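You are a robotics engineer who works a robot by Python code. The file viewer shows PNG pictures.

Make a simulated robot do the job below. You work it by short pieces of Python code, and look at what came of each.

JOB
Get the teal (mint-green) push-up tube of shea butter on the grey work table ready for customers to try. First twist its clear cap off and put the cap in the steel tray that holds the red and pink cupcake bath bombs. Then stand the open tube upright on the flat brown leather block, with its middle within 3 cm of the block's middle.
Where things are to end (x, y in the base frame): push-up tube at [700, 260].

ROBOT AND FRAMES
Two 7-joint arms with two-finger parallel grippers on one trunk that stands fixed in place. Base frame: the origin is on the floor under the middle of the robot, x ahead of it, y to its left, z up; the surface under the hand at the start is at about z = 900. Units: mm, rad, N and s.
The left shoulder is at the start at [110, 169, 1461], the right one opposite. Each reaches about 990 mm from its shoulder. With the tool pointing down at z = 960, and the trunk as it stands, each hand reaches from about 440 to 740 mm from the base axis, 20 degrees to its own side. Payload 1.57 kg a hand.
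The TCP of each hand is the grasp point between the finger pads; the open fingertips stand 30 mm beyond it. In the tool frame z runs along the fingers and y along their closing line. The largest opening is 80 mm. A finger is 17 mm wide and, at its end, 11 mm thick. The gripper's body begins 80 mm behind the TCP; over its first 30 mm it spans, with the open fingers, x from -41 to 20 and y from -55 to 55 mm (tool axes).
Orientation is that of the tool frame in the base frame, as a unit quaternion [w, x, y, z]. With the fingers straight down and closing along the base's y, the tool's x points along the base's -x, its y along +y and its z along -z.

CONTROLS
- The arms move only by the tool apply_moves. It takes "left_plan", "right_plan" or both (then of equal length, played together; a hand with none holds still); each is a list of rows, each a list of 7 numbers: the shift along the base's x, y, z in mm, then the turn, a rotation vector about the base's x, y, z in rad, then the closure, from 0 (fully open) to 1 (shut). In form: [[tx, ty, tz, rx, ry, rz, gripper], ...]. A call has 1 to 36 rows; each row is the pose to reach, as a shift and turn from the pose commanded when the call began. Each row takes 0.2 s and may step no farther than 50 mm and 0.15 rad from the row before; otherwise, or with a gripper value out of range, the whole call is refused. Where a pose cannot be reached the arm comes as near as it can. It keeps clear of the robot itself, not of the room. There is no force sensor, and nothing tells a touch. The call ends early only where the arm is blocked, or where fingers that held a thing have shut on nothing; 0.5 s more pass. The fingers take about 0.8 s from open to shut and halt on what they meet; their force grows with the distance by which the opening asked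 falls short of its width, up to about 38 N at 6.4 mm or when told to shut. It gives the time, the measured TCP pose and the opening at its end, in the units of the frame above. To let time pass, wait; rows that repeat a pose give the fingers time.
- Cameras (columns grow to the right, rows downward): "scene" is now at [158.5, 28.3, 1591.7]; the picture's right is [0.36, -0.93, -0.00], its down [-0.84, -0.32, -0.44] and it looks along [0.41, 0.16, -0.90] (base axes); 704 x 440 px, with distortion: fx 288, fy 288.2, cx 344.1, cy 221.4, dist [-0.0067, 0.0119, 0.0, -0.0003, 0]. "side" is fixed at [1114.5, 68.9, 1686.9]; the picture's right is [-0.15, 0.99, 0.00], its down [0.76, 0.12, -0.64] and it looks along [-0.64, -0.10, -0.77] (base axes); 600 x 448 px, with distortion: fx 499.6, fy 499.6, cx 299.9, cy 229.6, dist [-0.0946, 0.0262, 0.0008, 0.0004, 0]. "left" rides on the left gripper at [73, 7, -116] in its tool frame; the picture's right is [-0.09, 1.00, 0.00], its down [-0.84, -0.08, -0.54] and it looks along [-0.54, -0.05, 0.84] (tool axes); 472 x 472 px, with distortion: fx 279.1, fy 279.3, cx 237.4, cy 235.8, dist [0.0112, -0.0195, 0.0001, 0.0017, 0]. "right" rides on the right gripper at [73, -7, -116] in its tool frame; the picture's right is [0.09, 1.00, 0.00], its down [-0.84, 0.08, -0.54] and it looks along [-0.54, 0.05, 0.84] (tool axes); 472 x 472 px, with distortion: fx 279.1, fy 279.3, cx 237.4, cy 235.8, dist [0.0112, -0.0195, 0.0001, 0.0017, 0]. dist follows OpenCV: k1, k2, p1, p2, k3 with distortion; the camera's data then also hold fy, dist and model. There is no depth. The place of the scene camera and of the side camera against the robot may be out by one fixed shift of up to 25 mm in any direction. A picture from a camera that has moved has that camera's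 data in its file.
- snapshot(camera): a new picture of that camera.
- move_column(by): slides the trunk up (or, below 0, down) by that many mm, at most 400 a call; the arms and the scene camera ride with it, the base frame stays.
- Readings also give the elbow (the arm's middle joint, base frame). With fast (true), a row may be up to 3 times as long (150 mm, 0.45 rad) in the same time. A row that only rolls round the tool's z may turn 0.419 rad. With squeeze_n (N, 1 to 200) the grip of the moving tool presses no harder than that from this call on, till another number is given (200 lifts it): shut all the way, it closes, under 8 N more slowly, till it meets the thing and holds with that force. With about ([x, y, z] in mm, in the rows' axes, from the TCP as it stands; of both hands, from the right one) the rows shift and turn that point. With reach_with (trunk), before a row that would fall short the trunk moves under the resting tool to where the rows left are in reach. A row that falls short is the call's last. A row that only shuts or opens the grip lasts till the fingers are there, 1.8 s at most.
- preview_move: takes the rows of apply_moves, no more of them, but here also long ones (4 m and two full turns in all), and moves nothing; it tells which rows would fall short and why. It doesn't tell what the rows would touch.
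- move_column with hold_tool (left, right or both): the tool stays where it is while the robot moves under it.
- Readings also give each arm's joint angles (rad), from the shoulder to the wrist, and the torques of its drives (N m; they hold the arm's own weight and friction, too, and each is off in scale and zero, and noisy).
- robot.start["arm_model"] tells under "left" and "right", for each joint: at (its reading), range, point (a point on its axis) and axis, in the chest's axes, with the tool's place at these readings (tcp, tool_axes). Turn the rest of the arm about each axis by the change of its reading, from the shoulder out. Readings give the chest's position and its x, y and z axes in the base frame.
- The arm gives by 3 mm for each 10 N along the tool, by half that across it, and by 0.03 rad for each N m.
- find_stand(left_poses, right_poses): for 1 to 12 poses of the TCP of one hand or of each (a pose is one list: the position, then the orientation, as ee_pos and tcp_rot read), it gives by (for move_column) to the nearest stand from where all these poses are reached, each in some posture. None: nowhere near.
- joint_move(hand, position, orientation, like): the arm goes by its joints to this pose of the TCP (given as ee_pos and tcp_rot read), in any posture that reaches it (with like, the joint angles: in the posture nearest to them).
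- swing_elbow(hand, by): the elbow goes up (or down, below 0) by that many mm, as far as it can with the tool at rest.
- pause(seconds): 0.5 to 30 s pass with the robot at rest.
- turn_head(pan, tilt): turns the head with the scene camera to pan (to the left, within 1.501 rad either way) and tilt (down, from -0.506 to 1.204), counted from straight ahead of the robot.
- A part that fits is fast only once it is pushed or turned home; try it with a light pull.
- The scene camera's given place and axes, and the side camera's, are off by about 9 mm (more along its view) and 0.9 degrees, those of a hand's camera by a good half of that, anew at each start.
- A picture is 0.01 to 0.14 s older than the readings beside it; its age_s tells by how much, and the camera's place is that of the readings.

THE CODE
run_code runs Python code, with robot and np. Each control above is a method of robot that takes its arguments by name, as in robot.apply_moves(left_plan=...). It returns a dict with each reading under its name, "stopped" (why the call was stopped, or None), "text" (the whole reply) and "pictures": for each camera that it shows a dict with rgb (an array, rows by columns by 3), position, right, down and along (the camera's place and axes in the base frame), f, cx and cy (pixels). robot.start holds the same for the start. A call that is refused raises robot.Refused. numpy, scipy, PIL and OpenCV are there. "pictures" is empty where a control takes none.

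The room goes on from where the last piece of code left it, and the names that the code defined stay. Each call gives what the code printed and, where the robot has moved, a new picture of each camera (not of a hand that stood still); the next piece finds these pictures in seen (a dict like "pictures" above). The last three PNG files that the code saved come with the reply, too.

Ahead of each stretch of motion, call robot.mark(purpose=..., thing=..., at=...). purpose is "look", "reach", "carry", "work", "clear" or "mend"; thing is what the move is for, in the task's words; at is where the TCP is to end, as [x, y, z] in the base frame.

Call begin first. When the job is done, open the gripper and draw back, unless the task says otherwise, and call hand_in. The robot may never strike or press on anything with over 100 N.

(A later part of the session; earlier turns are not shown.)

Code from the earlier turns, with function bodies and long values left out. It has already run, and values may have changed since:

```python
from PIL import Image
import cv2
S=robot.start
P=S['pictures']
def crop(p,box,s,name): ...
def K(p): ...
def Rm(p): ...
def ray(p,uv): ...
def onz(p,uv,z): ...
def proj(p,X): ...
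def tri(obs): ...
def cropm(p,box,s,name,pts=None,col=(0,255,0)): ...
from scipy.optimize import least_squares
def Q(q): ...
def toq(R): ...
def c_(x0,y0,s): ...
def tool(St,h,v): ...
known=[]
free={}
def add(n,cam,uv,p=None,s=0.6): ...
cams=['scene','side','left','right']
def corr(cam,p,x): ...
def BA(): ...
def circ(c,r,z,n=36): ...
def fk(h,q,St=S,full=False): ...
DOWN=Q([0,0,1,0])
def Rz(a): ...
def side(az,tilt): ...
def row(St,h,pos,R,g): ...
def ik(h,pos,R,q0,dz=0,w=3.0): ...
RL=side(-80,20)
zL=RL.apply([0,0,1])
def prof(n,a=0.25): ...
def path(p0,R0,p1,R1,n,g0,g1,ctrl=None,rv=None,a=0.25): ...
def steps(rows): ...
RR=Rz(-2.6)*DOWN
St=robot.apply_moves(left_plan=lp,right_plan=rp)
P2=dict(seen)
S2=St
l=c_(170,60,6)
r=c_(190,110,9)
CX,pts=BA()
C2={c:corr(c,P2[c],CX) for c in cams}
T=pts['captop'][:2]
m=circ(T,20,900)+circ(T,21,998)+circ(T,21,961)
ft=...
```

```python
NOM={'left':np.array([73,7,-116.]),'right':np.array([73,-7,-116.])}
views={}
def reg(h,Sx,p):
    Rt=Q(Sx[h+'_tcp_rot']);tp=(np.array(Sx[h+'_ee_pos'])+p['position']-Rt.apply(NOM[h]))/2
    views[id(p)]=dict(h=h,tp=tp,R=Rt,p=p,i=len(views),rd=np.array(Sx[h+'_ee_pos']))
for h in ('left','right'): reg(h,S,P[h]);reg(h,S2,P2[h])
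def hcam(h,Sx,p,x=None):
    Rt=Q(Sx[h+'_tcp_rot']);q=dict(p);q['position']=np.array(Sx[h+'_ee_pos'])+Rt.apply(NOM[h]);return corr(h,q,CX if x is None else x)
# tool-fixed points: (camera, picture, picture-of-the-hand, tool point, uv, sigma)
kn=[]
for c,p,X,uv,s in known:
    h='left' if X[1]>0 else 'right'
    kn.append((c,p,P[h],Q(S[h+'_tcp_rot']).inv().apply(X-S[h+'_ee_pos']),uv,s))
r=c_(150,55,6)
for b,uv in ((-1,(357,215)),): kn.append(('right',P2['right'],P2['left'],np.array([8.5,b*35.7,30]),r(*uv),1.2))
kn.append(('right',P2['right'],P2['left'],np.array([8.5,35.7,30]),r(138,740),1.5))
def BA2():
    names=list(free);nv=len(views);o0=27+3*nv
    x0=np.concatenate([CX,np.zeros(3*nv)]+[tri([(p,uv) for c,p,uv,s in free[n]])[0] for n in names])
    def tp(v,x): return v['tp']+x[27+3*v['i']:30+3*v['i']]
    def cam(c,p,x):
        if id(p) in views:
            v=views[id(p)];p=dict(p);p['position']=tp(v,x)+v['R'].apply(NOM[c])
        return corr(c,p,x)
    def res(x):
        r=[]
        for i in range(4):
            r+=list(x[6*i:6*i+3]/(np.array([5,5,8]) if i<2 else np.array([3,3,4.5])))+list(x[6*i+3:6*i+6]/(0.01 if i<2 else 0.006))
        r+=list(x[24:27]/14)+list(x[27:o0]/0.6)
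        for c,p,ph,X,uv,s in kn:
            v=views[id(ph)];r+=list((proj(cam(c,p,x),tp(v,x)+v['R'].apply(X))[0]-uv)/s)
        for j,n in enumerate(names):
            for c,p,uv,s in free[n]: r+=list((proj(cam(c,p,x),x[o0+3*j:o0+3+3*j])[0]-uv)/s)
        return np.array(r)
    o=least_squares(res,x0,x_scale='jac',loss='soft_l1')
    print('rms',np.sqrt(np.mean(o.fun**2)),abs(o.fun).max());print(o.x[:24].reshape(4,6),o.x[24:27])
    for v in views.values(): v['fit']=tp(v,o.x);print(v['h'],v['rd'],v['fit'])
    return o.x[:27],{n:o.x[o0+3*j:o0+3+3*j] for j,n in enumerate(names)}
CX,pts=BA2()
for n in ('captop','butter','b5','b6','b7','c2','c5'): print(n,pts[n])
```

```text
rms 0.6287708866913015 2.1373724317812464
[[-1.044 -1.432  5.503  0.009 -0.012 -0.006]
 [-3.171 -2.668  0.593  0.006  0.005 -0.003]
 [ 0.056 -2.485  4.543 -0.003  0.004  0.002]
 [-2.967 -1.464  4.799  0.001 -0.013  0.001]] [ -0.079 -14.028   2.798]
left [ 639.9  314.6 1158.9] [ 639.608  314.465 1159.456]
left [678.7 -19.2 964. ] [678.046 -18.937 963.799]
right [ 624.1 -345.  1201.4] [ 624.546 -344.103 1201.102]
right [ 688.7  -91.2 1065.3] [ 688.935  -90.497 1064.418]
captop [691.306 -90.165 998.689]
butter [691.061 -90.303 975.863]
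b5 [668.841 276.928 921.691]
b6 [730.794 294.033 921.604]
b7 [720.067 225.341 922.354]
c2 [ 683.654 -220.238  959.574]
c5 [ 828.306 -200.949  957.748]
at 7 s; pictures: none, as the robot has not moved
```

```python
T=np.array([691.2,-90.2])
gL=np.array([*T,938])-12*zL
pL=np.array([678.4,-19,963.8])
lp=path(pL,RL,gL,RL,7,0.1,0.2,a=0.3)
rp=path([690.5,-90.5,1064.6],RR,[*T,1004],Rz(0.04)*RR,7,0.15,0.22,a=0.3)
lp.append(lp[-1][:6]+[1.0]);rp.append(rp[-1])
pv=robot.preview_move(left_plan=lp,right_plan=rp)['text'];print(pv)
if pv.startswith('every'):
    robot.mark(purpose='reach',thing='teal push-up tube',at=list(map(float,gL)))
    St=robot.apply_moves(left_plan=lp,right_plan=rp);print(St['text'],gL)
```

```text
every row is in reach
t: 10.0
left_ee_pos: [687.4, -79.2, 944.3]
left_tcp_rot: [0.367, 0.63, -0.526, 0.437]
left_opening: 39.0
left_joint angles: [0.503, 0.517, -0.337, -0.164, 1.477, -0.36, 0.984]
left_joint torques: [0.03, 15.43, 0.14, 7.22, 2.12, -0.59, 0.02]
left_elbow: [501.6, 206.7, 1154.3]
right_ee_pos: [690.1, -91.6, 1003.2]
right_tcp_rot: [-0.001, 0.959, 0.284, -0.001]
right_opening: 62.0
right_joint angles: [0.506, 0.595, -0.429, -0.002, 0.162, -0.567, 2.929]
right_joint torques: [0.25, 10.64, 2.93, 3.9, 0.08, 0.07, -0.05]
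right_elbow: [505.0, -160.6, 1282.2]
left joints allow a turn about the tool's z of: [4.538, -2.094]
right joints allow a turn about the tool's z of: [0.0, -5.934]
trunk travel left (down, up): [-695.0, 195.0]
chest position: [4.0, 0.5, 1294.2]
chest axes: [[1.0, 0.0, -0.0037], [0.0, 1.0, 0.0], [0.0037, 0.0, 1.0]]
head pan, tilt: [0.368, 1.114] [689.242 -79.095 942.104]
at 10 s; pictures: scene, right, left, side
```

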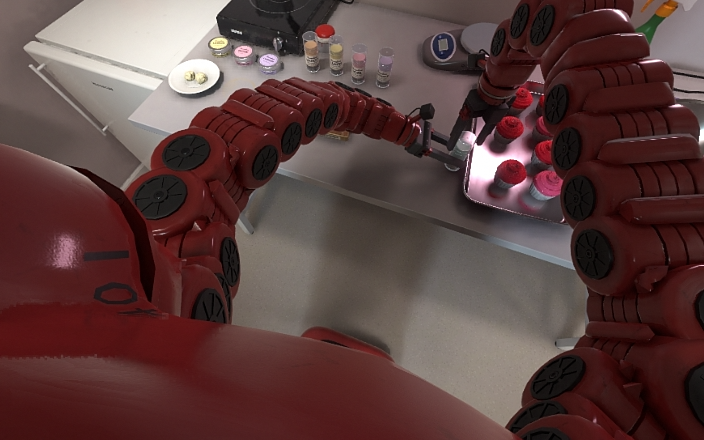

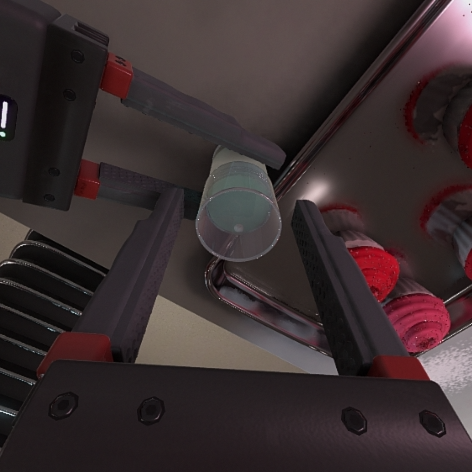

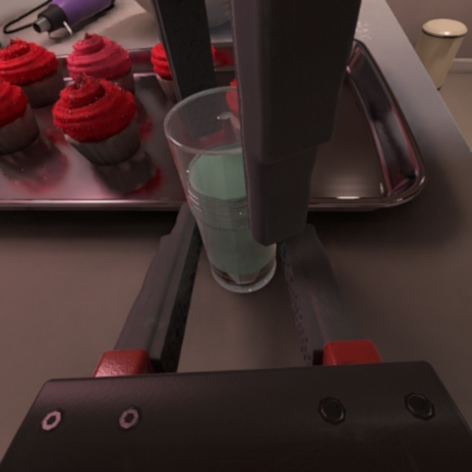

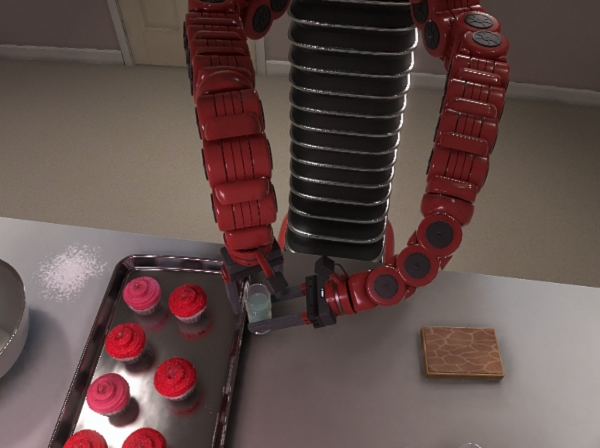

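```python
P3=dict(seen);S3=St
cr=hcam('right',St,seen['right']);cl=hcam('left',St,seen['left'])
tr=np.array(St['right_ee_pos'])
ft=[tool(St,'right',[a,b*31,30]) for a in(-8.5,8.5) for b in(-1,1)]
m=circ(tr,21,998)+[[tr[0],tr[1],998.5]]
cropm(cr,(165,130,325,280),6,'a.png',proj(cr,m+ft))
cropm(cl,(150,70,330,310),4,'b.png',proj(cl,m+circ(tr,20,901)+circ(tr,21,962)))
for h in ('left','right'): print(h,seen[h]['position']-Q(St[h+'_tcp_rot']).apply(NOM[h]))
tw=path([0,0,0],None,[0,0,2.5],None,24,1,1,rv=[0,0,5.65],a=0.2)
print(steps(tw),robot.preview_move(right_plan=tw)['text'])
```

```text
left [688.719 -78.929 943.06 ]
right [ 688.595  -91.265 1002.982]
(np.float64(0.1), np.float64(0.294)) every row is in reach
at 10 s; pictures: scene, side, a.png, b.png
```

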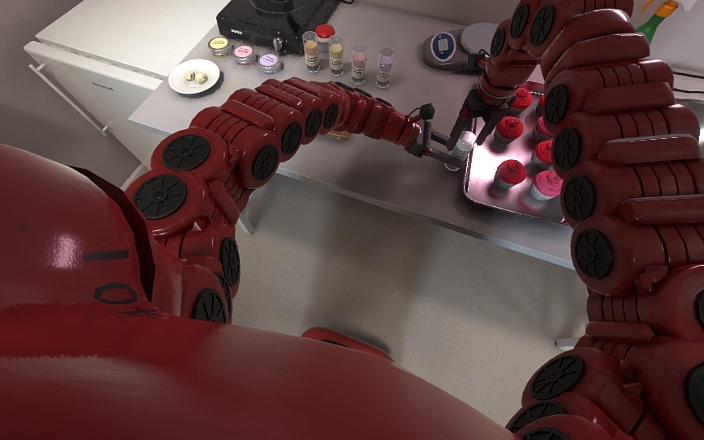

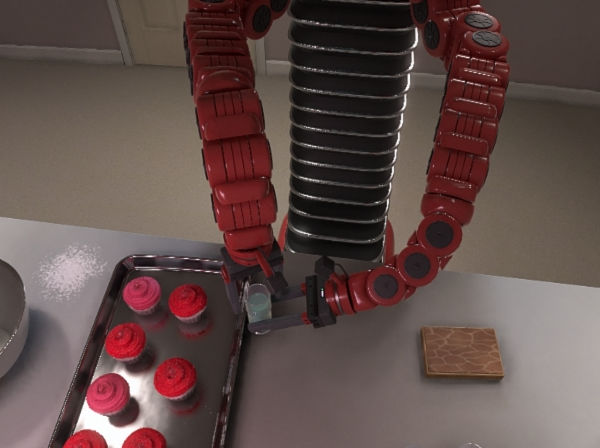

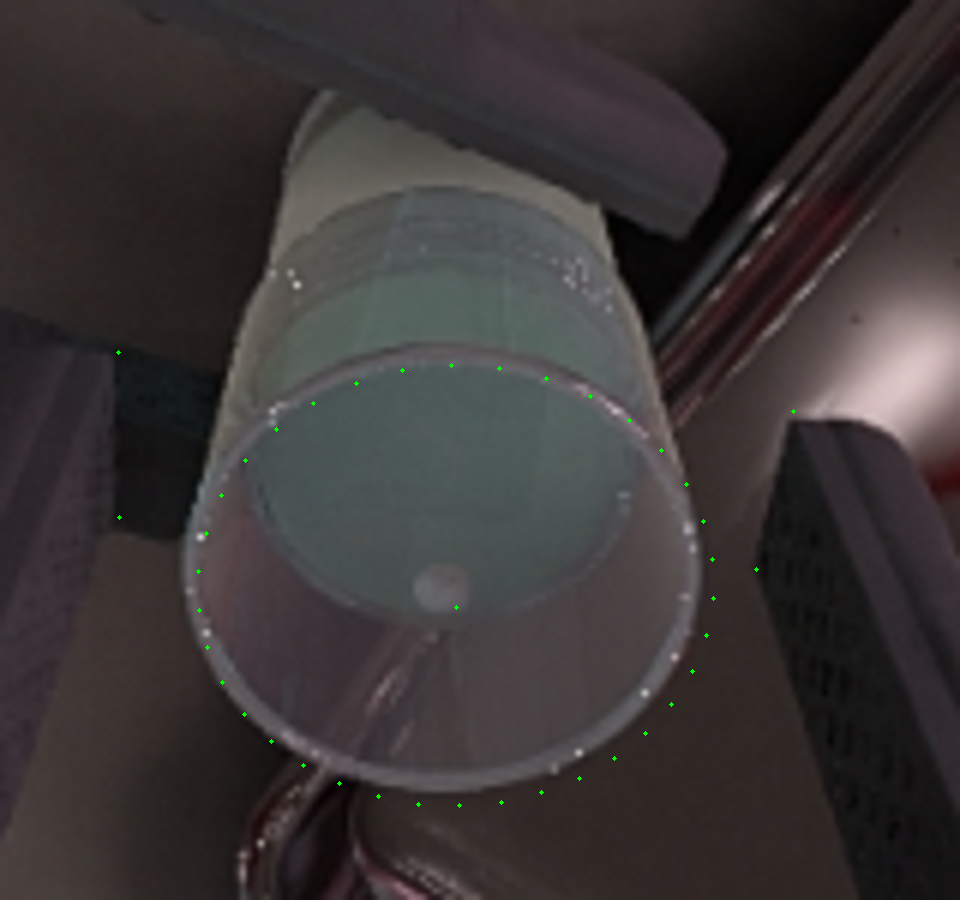

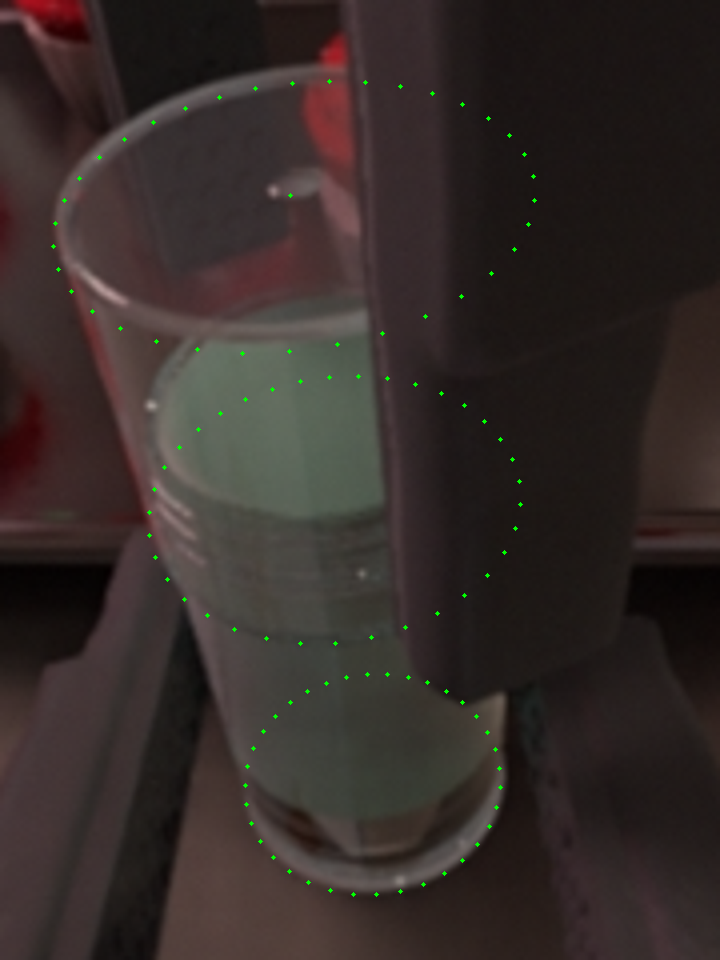

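```python
robot.mark(purpose='reach',thing='clear cap',at=[690.5,-90,1003])
St=robot.apply_moves(right_plan=[[0.7,1.5,0,0,0,0,0.35],[0.7,1.5,0,0,0,0,1.0]])
print(St['text']);S4=St
crop(St['pictures']['right'],(165,130,325,280),6,'a.png')
assert 37<St['right_opening']<45
robot.mark(purpose='work',thing='clear cap',at=[690.5,-90,1005.5])
try:
    St=robot.apply_moves(right_plan=tw)
    print(St['text'])
    crop(robot.snapshot(camera='left')['pictures']['left'],(130,50,350,310),4,'b.png')
except robot.Refused as e: print('refused',e)
```

```text
t: 11.5
left_ee_pos: [688.3, -78.4, 943.5]
left_tcp_rot: [0.367, 0.629, -0.527, 0.438]
left_opening: 39.0
left_joint angles: [0.503, 0.517, -0.337, -0.162, 1.477, -0.36, 0.983]
left_joint torques: [-1.0, 14.85, -2.9, 8.91, 2.36, -1.59, 0.04]
left_elbow: [505.1, 207.0, 1154.9]
right_ee_pos: [690.1, -90.8, 1003.6]
right_tcp_rot: [-0.001, 0.958, 0.288, -0.001]
right_opening: 41.8
right_joint angles: [0.492, 0.593, -0.422, -0.002, 0.159, -0.567, 2.92]
right_joint torques: [-1.31, 9.27, 1.42, 4.92, 0.46, 1.3, -0.05]
right_elbow: [504.1, -159.3, 1279.7]
right joints allow a turn about the tool's z of: [0.0, -5.76]
trunk travel left (down, up): [-695.0, 195.0]
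chest position: [4.0, 0.6, 1294.2]
chest axes: [[1.0, 0.0, -0.0037], [0.0, 1.0, 0.0], [0.0037, 0.0, 1.0]]
head pan, tilt: [0.368, 1.114]
Traceback (most recent call last):
  File "code19", line 5, in <module>
    crop(St['pictures']['right'],(165,130,325,280),6,'a.png')
         ~~~~~~~~~~~~~~^^^^^^^^^
KeyError: 'right'
at 12 s; pictures: scene, right, side
```

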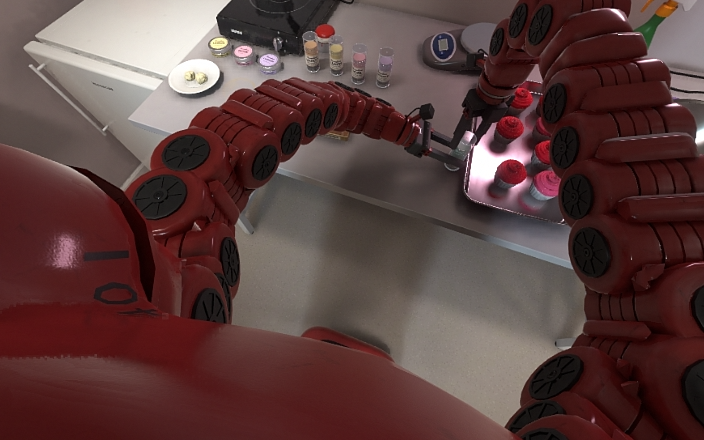

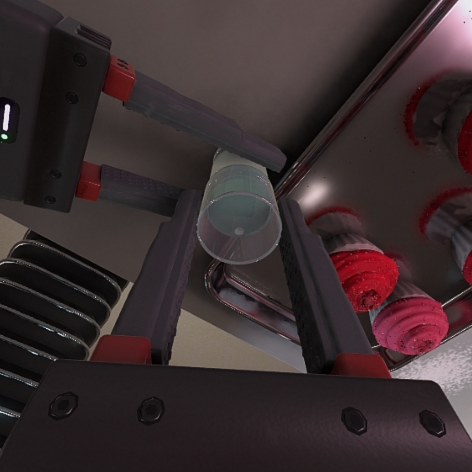

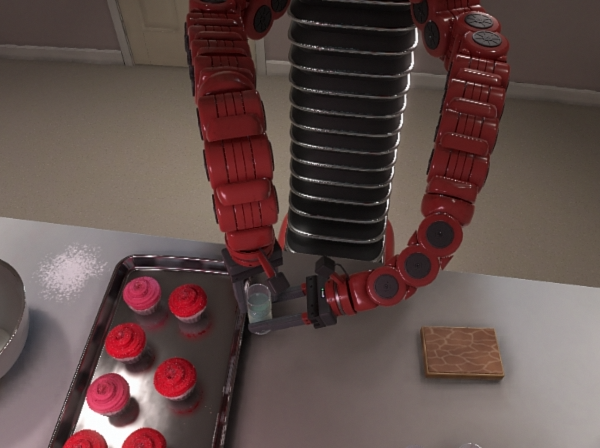

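```python
P4=dict(seen);P4['left']=robot.snapshot(camera='left')['pictures']['left']
crop(P4['left'],(130,50,350,310),4,'a.png')
tw=path([0,0,0],None,[0,0,2.5],None,24,1,1,rv=[0,0,5.6],a=0.2)
robot.mark(purpose='work',thing='clear cap',at=[690.5,-90,1006])
try:
    St=robot.apply_moves(right_plan=tw)
    print(St['text'])
    pl=robot.snapshot(camera='left')['pictures']['left'];crop(pl,(130,50,350,310),4,'b.png')
except robot.Refused as e: print('refused',e)
```

```text
t: 16.8
left_ee_pos: [688.6, -78.2, 943.6]
left_tcp_rot: [0.369, 0.629, -0.525, 0.438]
left_opening: 39.0
left_joint angles: [0.503, 0.515, -0.335, -0.162, 1.477, -0.36, 0.984]
left_joint torques: [-1.52, 12.39, -3.92, 5.08, 1.6, -1.06, -0.04]
left_elbow: [501.5, 206.6, 1155.6]
right_ee_pos: [689.7, -90.2, 1007.2]
right_tcp_rot: [0.002, 0.999, -0.05, -0.001]
right_opening: 41.8
right_joint angles: [0.482, 0.571, -0.414, 0.03, 0.105, -0.597, -2.676]
right_joint torques: [-2.12, 12.32, -0.88, 8.34, 0.59, 1.5, -0.11]
right_elbow: [503.3, -155.5, 1266.5]
right joints allow a turn about the tool's z of: [5.76, -0.175]
trunk travel left (down, up): [-695.0, 195.0]
chest position: [4.0, 0.6, 1294.2]
chest axes: [[1.0, 0.0, -0.0037], [0.0, 1.0, -0.0001], [0.0037, 0.0001, 1.0]]
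head pan, tilt: [0.368, 1.114]
at 17 s; pictures: scene, right, side, a.png, b.png
```

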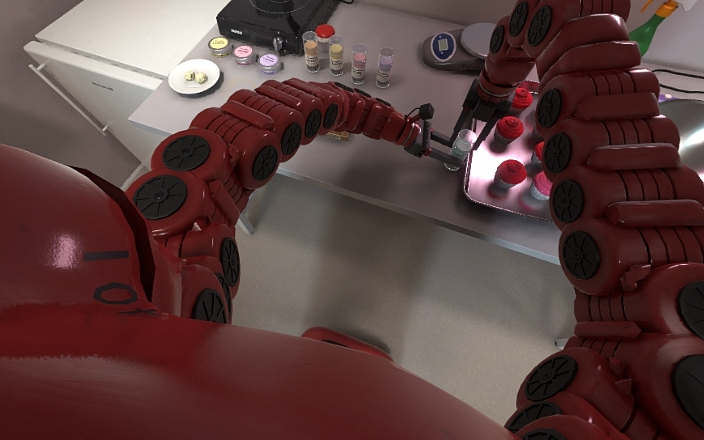

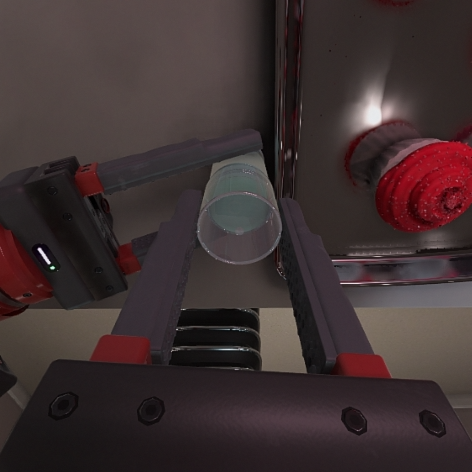

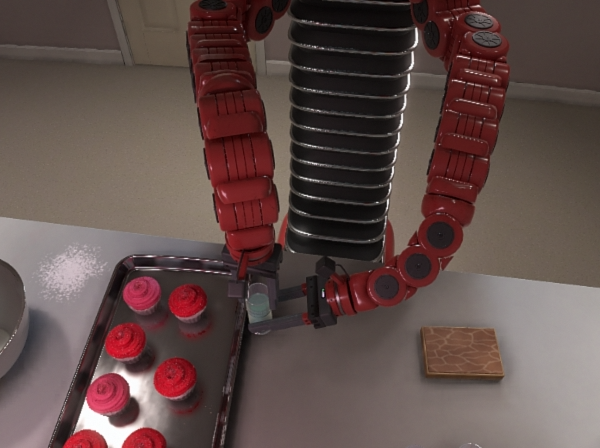

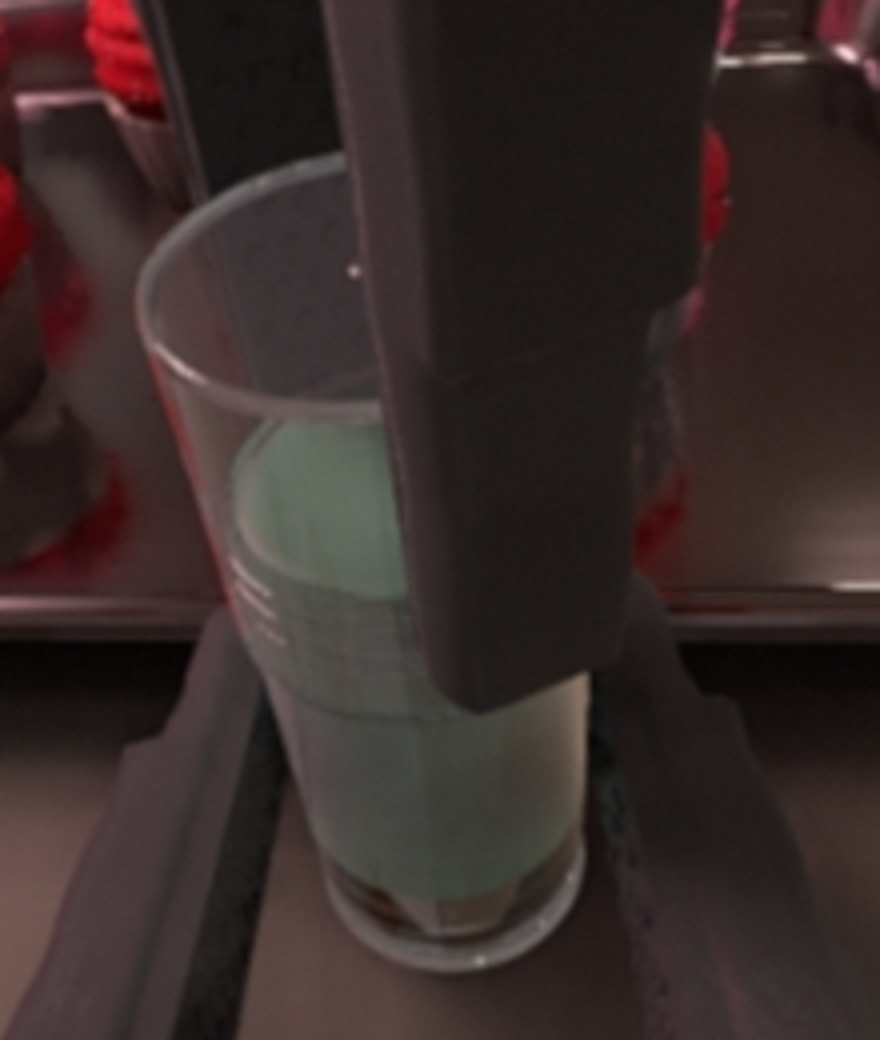

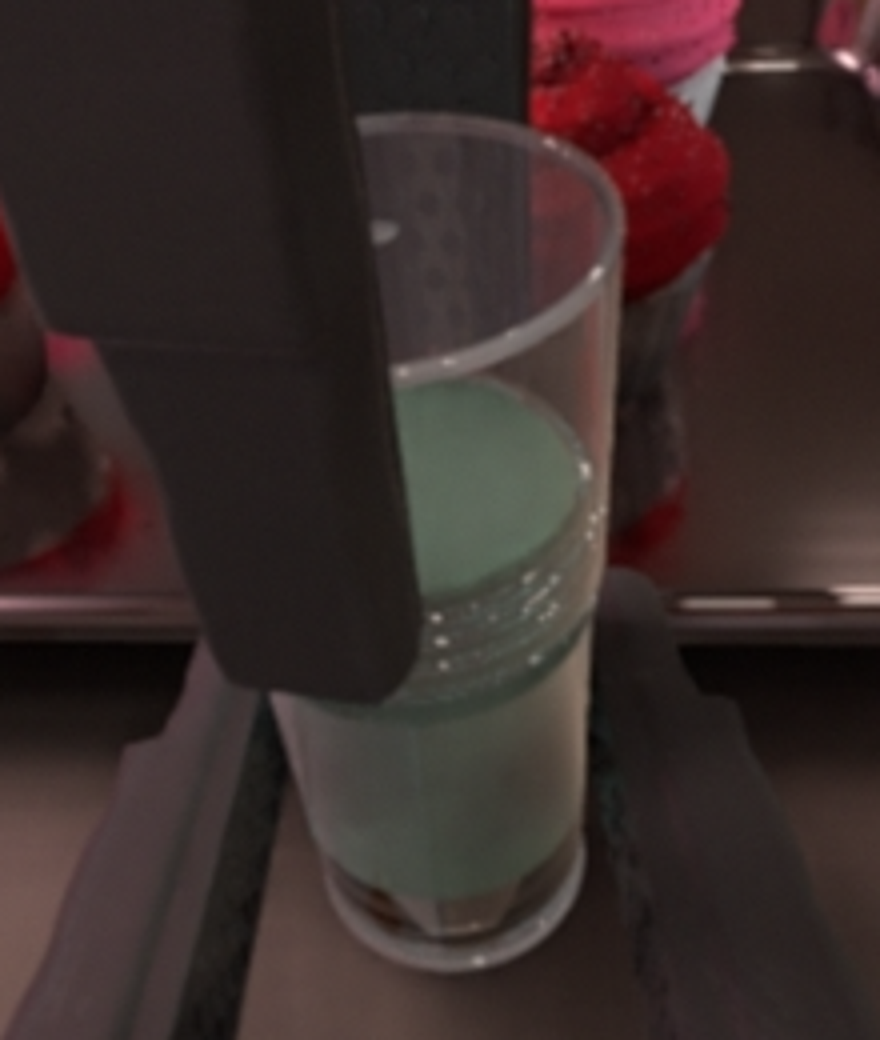

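```python
robot.mark(purpose='work',thing='clear cap',at=[690,-90,1012])
pl0=pl;pr0=seen['right']
St=robot.apply_moves(right_plan=[[0,0,2.5,0,0,0,1],[0,0,5,0,0,0,1]])
print(St['text'])
pl=robot.snapshot(camera='left')['pictures']['left'];crop(pl,(130,50,350,310),4,'b.png')
```

```text
t: 17.6
left_ee_pos: [689.4, -78.1, 945.3]
left_tcp_rot: [0.368, 0.629, -0.525, 0.44]
left_opening: 39.0
left_joint angles: [0.506, 0.517, -0.339, -0.162, 1.48, -0.361, 0.983]
left_joint torques: [-1.53, 5.6, -0.98, -5.6, -0.09, 1.68, 0.04]
left_elbow: [501.6, 207.0, 1155.2]
right_ee_pos: [691.4, -89.2, 1009.6]
right_tcp_rot: [0.003, 0.999, -0.049, -0.002]
right_opening: 41.8
right_joint angles: [0.483, 0.572, -0.417, 0.031, 0.105, -0.599, -2.676]
right_joint torques: [-1.63, 17.63, 0.12, 13.86, 0.77, 0.66, -0.09]
right_elbow: [504.8, -159.6, 1273.4]
right joints allow a turn about the tool's z of: [5.76, -0.175]
trunk travel left (down, up): [-695.0, 195.0]
chest position: [3.9, 0.6, 1294.2]
chest axes: [[1.0, 0.0, -0.0036], [0.0, 1.0, -0.0001], [0.0036, 0.0001, 1.0]]
head pan, tilt: [0.368, 1.114]
at 18 s; pictures: scene, side, b.png
```

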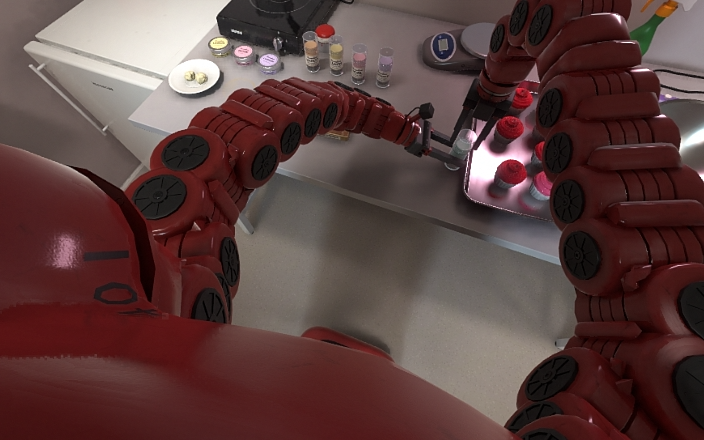

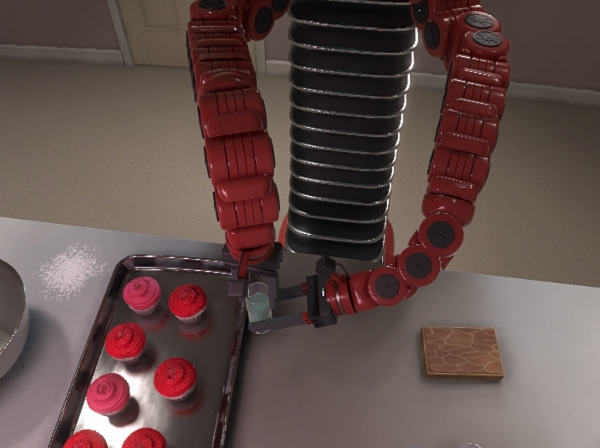

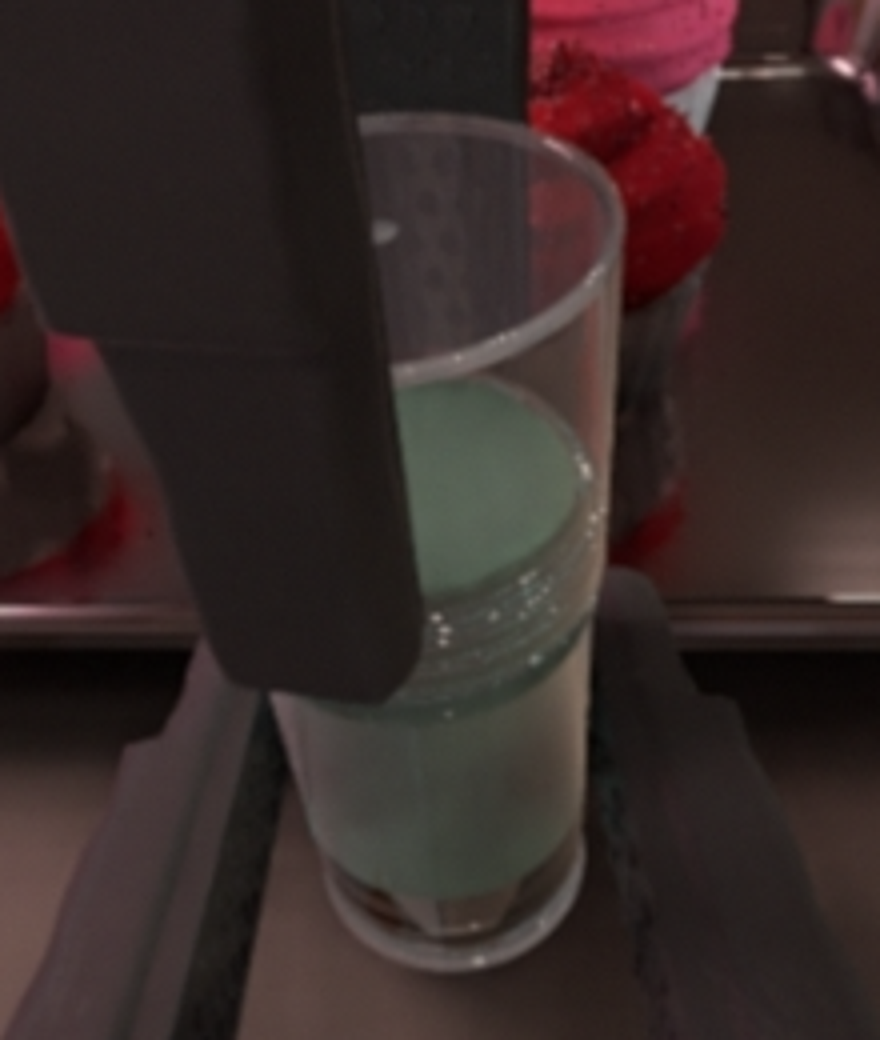

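```python
robot.mark(purpose='work',thing='clear cap',at=[690,-90,1011])
r0=[[0,0,-4,0,0,0,1],[0,0,-4,0,0,0,0.3]]
back=[[0,0,-4]+r[3:] for r in path([0,0,0],None,[0,0,0],None,17,0.3,0.3,rv=[0,0,-5.6],a=0.18)]
plan=r0+back+[back[-1][:6]+[1.0]]
print(steps(plan))
St=robot.apply_moves(right_plan=plan);print(St['text'])
assert St['stopped'] is None and 39<St['right_opening']<44
tw=path([0,0,0],None,[0,0,4.5],None,12,1,1,rv=[0,0,2.5],a=0.2)
St=robot.apply_moves(right_plan=tw);print(St['text'])
pl=robot.snapshot(camera='left')['pictures']['left'];crop(pl,(130,50,350,310),4,'b.png')
```

```text
(np.float64(4.0), np.float64(0.402))
t: 23.2
left_ee_pos: [689.0, -79.0, 944.0]
left_tcp_rot: [0.368, 0.628, -0.528, 0.437]
left_opening: 39.0
left_joint angles: [0.503, 0.517, -0.337, -0.164, 1.478, -0.36, 0.983]
left_joint torques: [-0.66, 15.34, 0.0, 7.39, 2.1, 0.11, 0.04]
left_elbow: [502.2, 207.6, 1157.3]
right_ee_pos: [691.4, -89.4, 1009.1]
right_tcp_rot: [0.0, 0.958, 0.287, -0.001]
right_opening: 42.1
right_joint angles: [0.483, 0.559, -0.415, 0.049, 0.079, -0.613, 2.927]
right_joint torques: [-0.63, 8.91, -1.65, 1.65, 0.57, -0.92, -0.02]
right_elbow: [506.6, -158.1, 1263.1]
right joints allow a turn about the tool's z of: [0.0, -5.76]
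trunk travel left (down, up): [-695.0, 195.0]
chest position: [5.0, 1.4, 1292.3]
chest axes: [[1.0, 0.0, -0.0036], [0.0, 1.0, 0.0], [0.0036, 0.0, 1.0]]
head pan, tilt: [0.368, 1.114]
t: 26.1
left_ee_pos: [689.5, -78.6, 944.0]
left_tcp_rot: [0.368, 0.63, -0.526, 0.438]
left_opening: 39.0
left_joint angles: [0.503, 0.518, -0.337, -0.164, 1.48, -0.36, 0.984]
left_joint torques: [-1.97, 11.39, -3.28, 3.62, 1.34, -1.42, 0.01]
left_elbow: [502.2, 207.6, 1157.3]
right_ee_pos: [690.7, -88.3, 1012.8]
right_tcp_rot: [0.0, 0.028, 1.0, -0.002]
right_opening: 42.1
right_joint angles: [0.497, 0.574, -0.426, 0.033, 0.112, -0.6, 0.429]
right_joint torques: [-1.16, 11.59, 0.41, 7.7, 0.54, 2.37, -0.07]
right_elbow: [504.4, -157.1, 1269.7]
right joints allow a turn about the tool's z of: [2.618, -3.316]
trunk travel left (down, up): [-695.0, 195.0]
chest position: [5.0, 1.3, 1292.3]
chest axes: [[1.0, 0.0, -0.0036], [0.0, 1.0, 0.0], [0.0036, 0.0, 1.0]]
head pan, tilt: [0.368, 1.114]
at 26 s; pictures: scene, right, side, b.png
```

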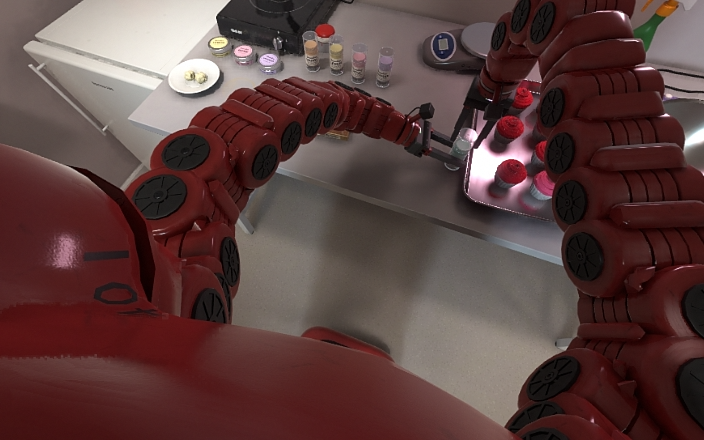

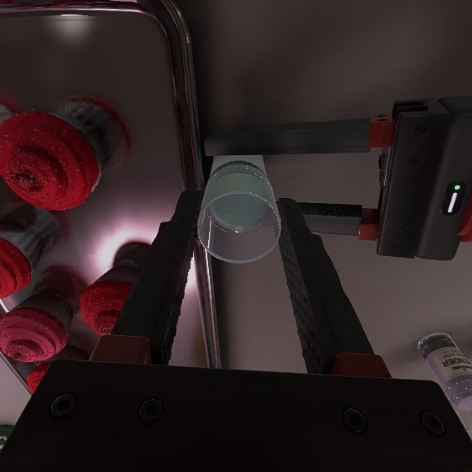

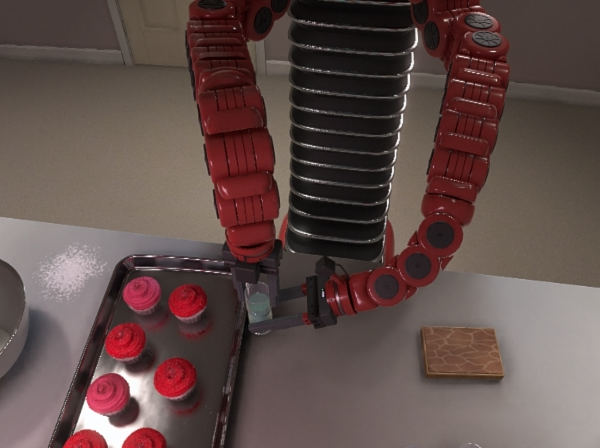

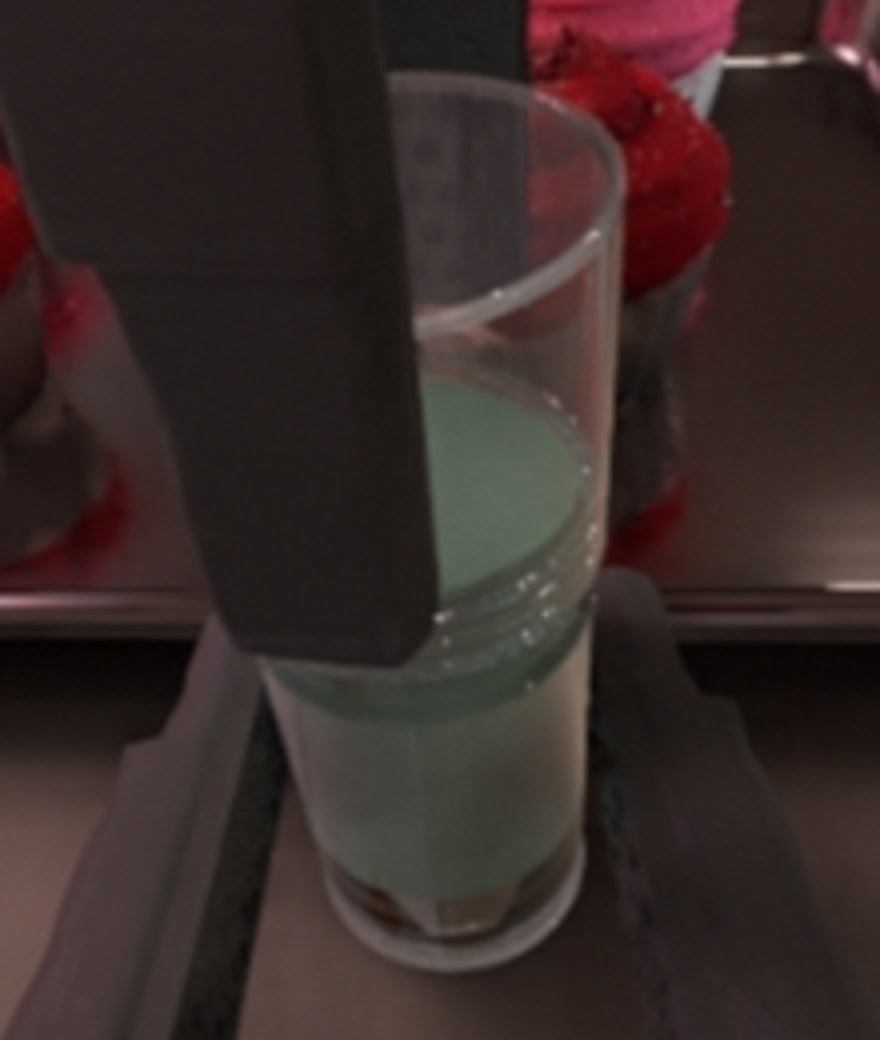

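```python
P5=dict(seen);S5=St
def ortho(p,z,xr=(560,880),yr=(-280,-80),s=3):
    xs=np.arange(xr[1],xr[0],-1/s);ys=np.arange(yr[1],yr[0],-1/s)
    X,Y=np.meshgrid(xs,ys,indexing='ij')
    uv=proj(p,np.stack([X.ravel(),Y.ravel(),np.full(X.size,z)],1)).reshape(X.shape+(2,)).astype(np.float32)
    im=cv2.remap(np.ascontiguousarray(p['rgb']),uv[...,0],uv[...,1],cv2.INTER_CUBIC)
    im=(255*(im/255.)**0.7).astype(np.uint8)
    f=lambda x,y:(int((yr[1]-y)*s),int((xr[1]-x)*s))
    for x in range(xr[0]+20,xr[1],20):
        cv2.putText(im,str(x),f(x,yr[1]),0,0.4,(255,255,0))
        for y in range(yr[0]+20,yr[1],20): cv2.circle(im,f(x,y),1,(255,255,0),-1)
    for y in range(yr[0]+20,yr[1],20): cv2.putText(im,str(y),f(xr[0]+3,y+6),0,0.4,(255,255,0))
    for n in ('c2','c5','c3'): cv2.circle(im,f(*pts[n][:2]),34*s,(0,255,255),1)
    for c in cand: cv2.circle(im,f(*c),21*s,(0,255,0),1)
    return im
cand=[(630,-171),(745,-168)]
Image.fromarray(np.hstack([ortho(hcam('right',St,seen['right']),903),ortho(hcam('right',S,P['right']),903),ortho(corr('side',P['side'],CX),903)])).save('a.png')
for c in cand:
    print(c,robot.preview_move(right_plan=[[0,0,30,0,0,0,1],row(St,'right',[*c,1020],Rz(-.78)*DOWN,1),row(St,'right',[*c,946],Rz(-.78)*DOWN,1)])['text'])
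```

```text
(630, -171) right hand would fall short: row 2, 3 (row 2: joint 3, 6 at its end (1 is at the shoulder); short by 22.0 mm and 0.14 rad; the last pose is in reach with the trunk moved by 50.0 mm; with reach_with the robot looks for a place from which the rows are in reach)
(745, -168) right hand would fall short: row 2, 3 (row 2: the arm can't take that pose from this posture; short by 23.0 mm and 0.157 rad; no clear posture reaches the last pose from here; it does with the tool turned by [0.192, -0.192, 0.0] rad about the base axes; with reach_with the robot looks for a place from which the rows are in reach)
at 26 s; pictures: scene, side, a.png
```

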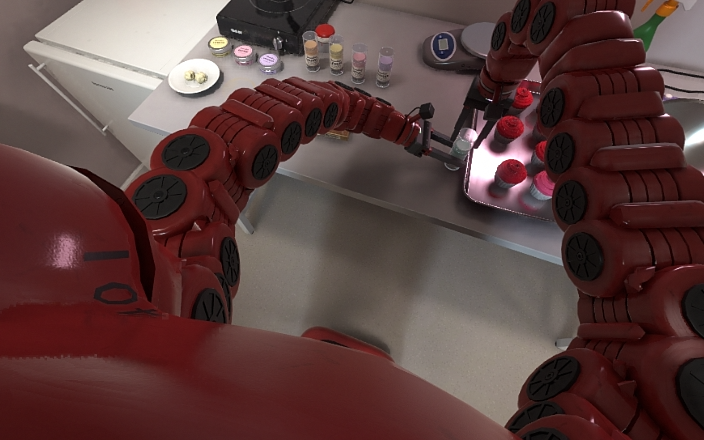

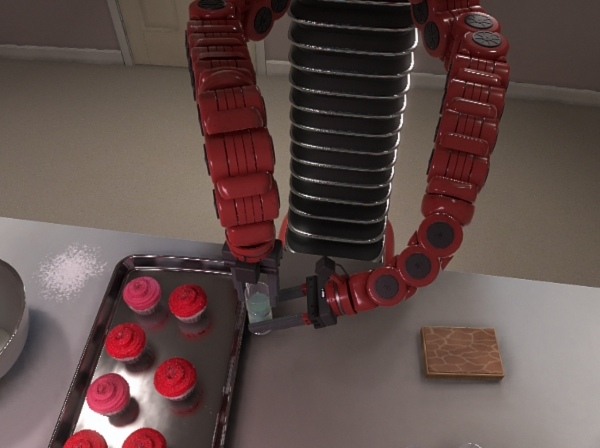

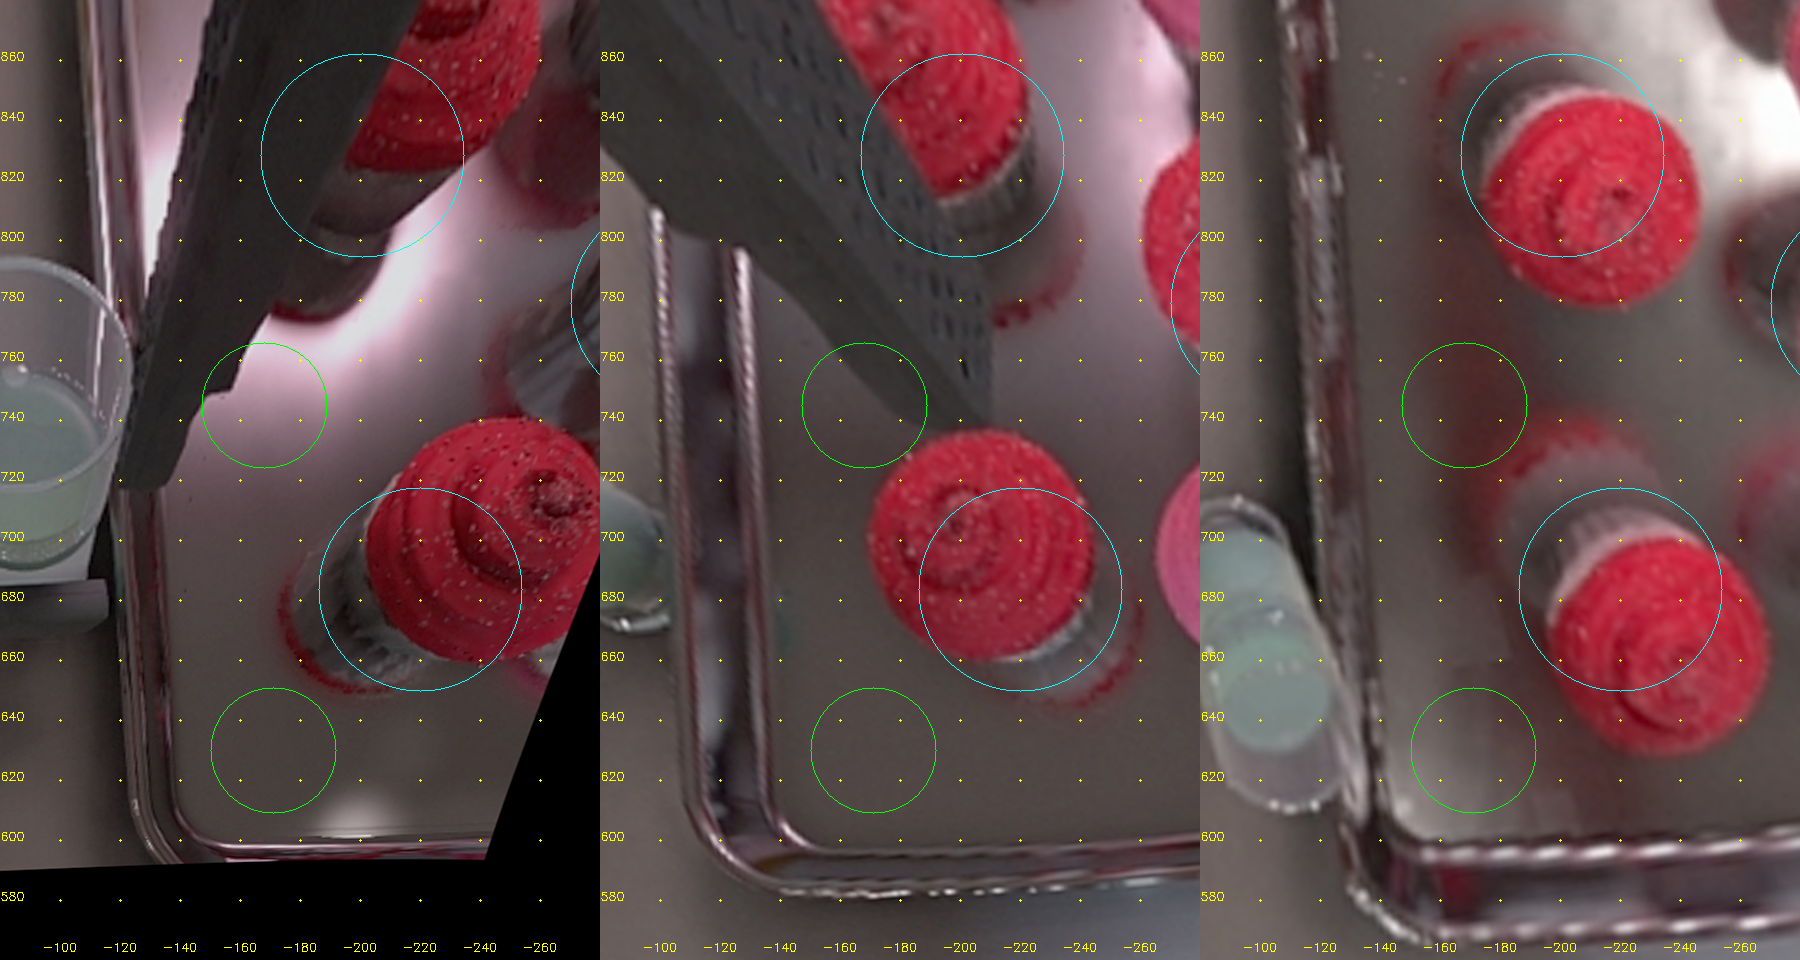

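```python
pR=np.array([691,-89,1012.7]);Rc=Q(St['right_tcp_rot'])
def carry(c,z,yaw=-0.72,n=12):
    up=[[0,0,7,0,0,0,1],[0,0,15,0,0,0,1]]
    p1=pR+[0,0,15];e=np.array([*c,z])
    r=path(p1,None,e,None,n,1,1,ctrl=[p1+[0,0,15],[*c,1025]],rv=[0,0,yaw],a=0.15)
    return up+[[a[0],a[1],a[2]+15]+a[3:] for a in r]
for c in [(630,-171),(634,-166),(640,-163),(725,-160)]:
    print(c,robot.preview_move(right_plan=carry(c,950))['text'])
```

```text
(630, -171) right hand would fall short: row 11, 12, 13, 14 (row 11: joint 3, 6 at its end (1 is at the shoulder); short by 17.0 mm and 0.07 rad; the last pose is in reach with the trunk moved by 50.0 mm; with reach_with the robot looks for a place from which the rows are in reach)
(634, -166) right hand would fall short: row 11, 12, 13, 14 (row 11: joint 3, 6 at its end (1 is at the shoulder); short by 12.0 mm and 0.052 rad; the last pose is in reach with the trunk moved by 50.0 mm; with reach_with the robot looks for a place from which the rows are in reach)
(640, -163) right hand would fall short: row 12, 13, 14 (row 12: joint 3, 6 at its end (1 is at the shoulder); short by 11.0 mm and 0.035 rad; another posture of the arm reaches the last pose; with reach_with the robot looks for a place from which the rows are in reach)
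(725, -160) every row is in reach
at 26 s; pictures: scene, side
```

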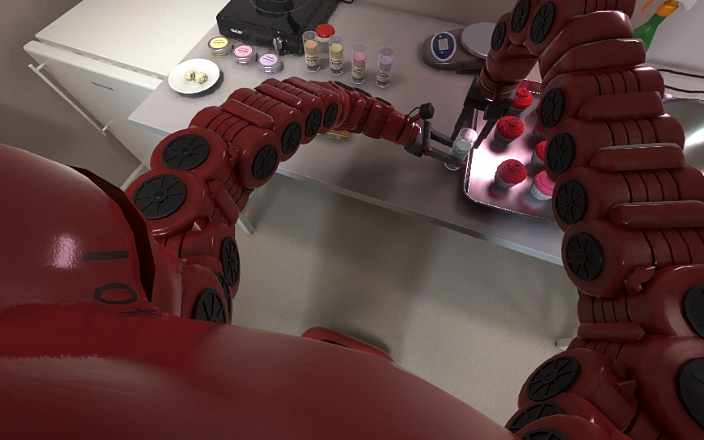

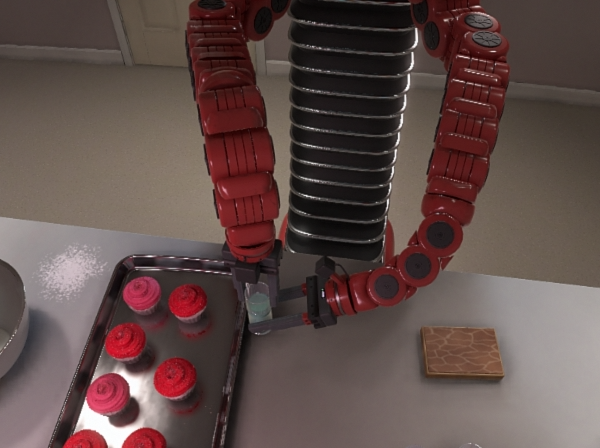

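```python
cT=(723,-162)
print(robot.preview_move(right_plan=carry((727,-164),945,1.3))['text'])
pv=robot.preview_move(right_plan=carry(cT,947,1.3))['text'];print(pv,steps(carry(cT,947,1.3)))
assert pv.startswith('every')
robot.mark(purpose='carry',thing='clear cap',at=[*cT,947])
St=robot.apply_moves(right_plan=[[0,0,4,0,0,0,1],[0,0,12,0,0,0,1]])
print(St['left_ee_pos'],St['right_ee_pos'],St['left_joint torques'],St['right_opening'])
assert St['left_ee_pos'][2]<946 and St['left_joint torques'][1]>8 and St['right_ee_pos'][2]>1022
p1=pR+[0,0,12]
rp=path(p1,None,[*cT,947.5],None,13,1,1,ctrl=[p1+[0,0,24],[*cT,1035],[*cT,985]],rv=[0,0,1.3],a=0.25)
pv=robot.preview_move(right_plan=rp)['text'];print(pv,steps(rp));assert pv.startswith('every')
St=robot.apply_moves(right_plan=rp);print(St['text'])
pl=robot.snapshot(camera='left')['pictures']['left'];crop(pl,(60,60,330,310),4,'b.png')
```

```text
every row is in reach
every row is in reach (np.float64(18.6), np.float64(0.127))
[688.7, -80.0, 943.3] [691.2, -89.3, 1024.4] [-0.06, 13.79, 0.82, 4.89, 1.69, -0.16, 0.02] 42.1
every row is in reach (np.float64(16.5), np.float64(0.133))
t: 31.2
left_ee_pos: [688.9, -79.8, 943.3]
left_tcp_rot: [0.367, 0.63, -0.527, 0.437]
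left_opening: 39.0
left_joint angles: [0.501, 0.518, -0.339, -0.164, 1.48, -0.36, 0.984]
left_joint torques: [0.04, 13.71, 0.26, 5.31, 1.75, -0.36, 0.02]
left_elbow: [501.5, 204.7, 1155.3]
right_ee_pos: [723.8, -159.9, 948.0]
right_tcp_rot: [-0.002, -0.58, 0.814, -0.002]
right_opening: 42.1
right_joint angles: [0.279, 0.541, -0.201, 0.003, 0.014, -0.543, -1.114]
right_joint torques: [0.18, 11.21, 0.04, 1.23, 0.18, -0.58, -0.04]
right_elbow: [525.6, -183.3, 1235.6]
right joints allow a turn about the tool's z of: [4.189, -1.745]
trunk travel left (down, up): [-695.0, 195.0]
chest position: [4.9, 1.2, 1292.3]
chest axes: [[1.0, 0.0, -0.0035], [0.0, 1.0, 0.0], [0.0035, 0.0, 1.0]]
head pan, tilt: [0.368, 1.114]
at 31 s; pictures: scene, right, side, b.png
```

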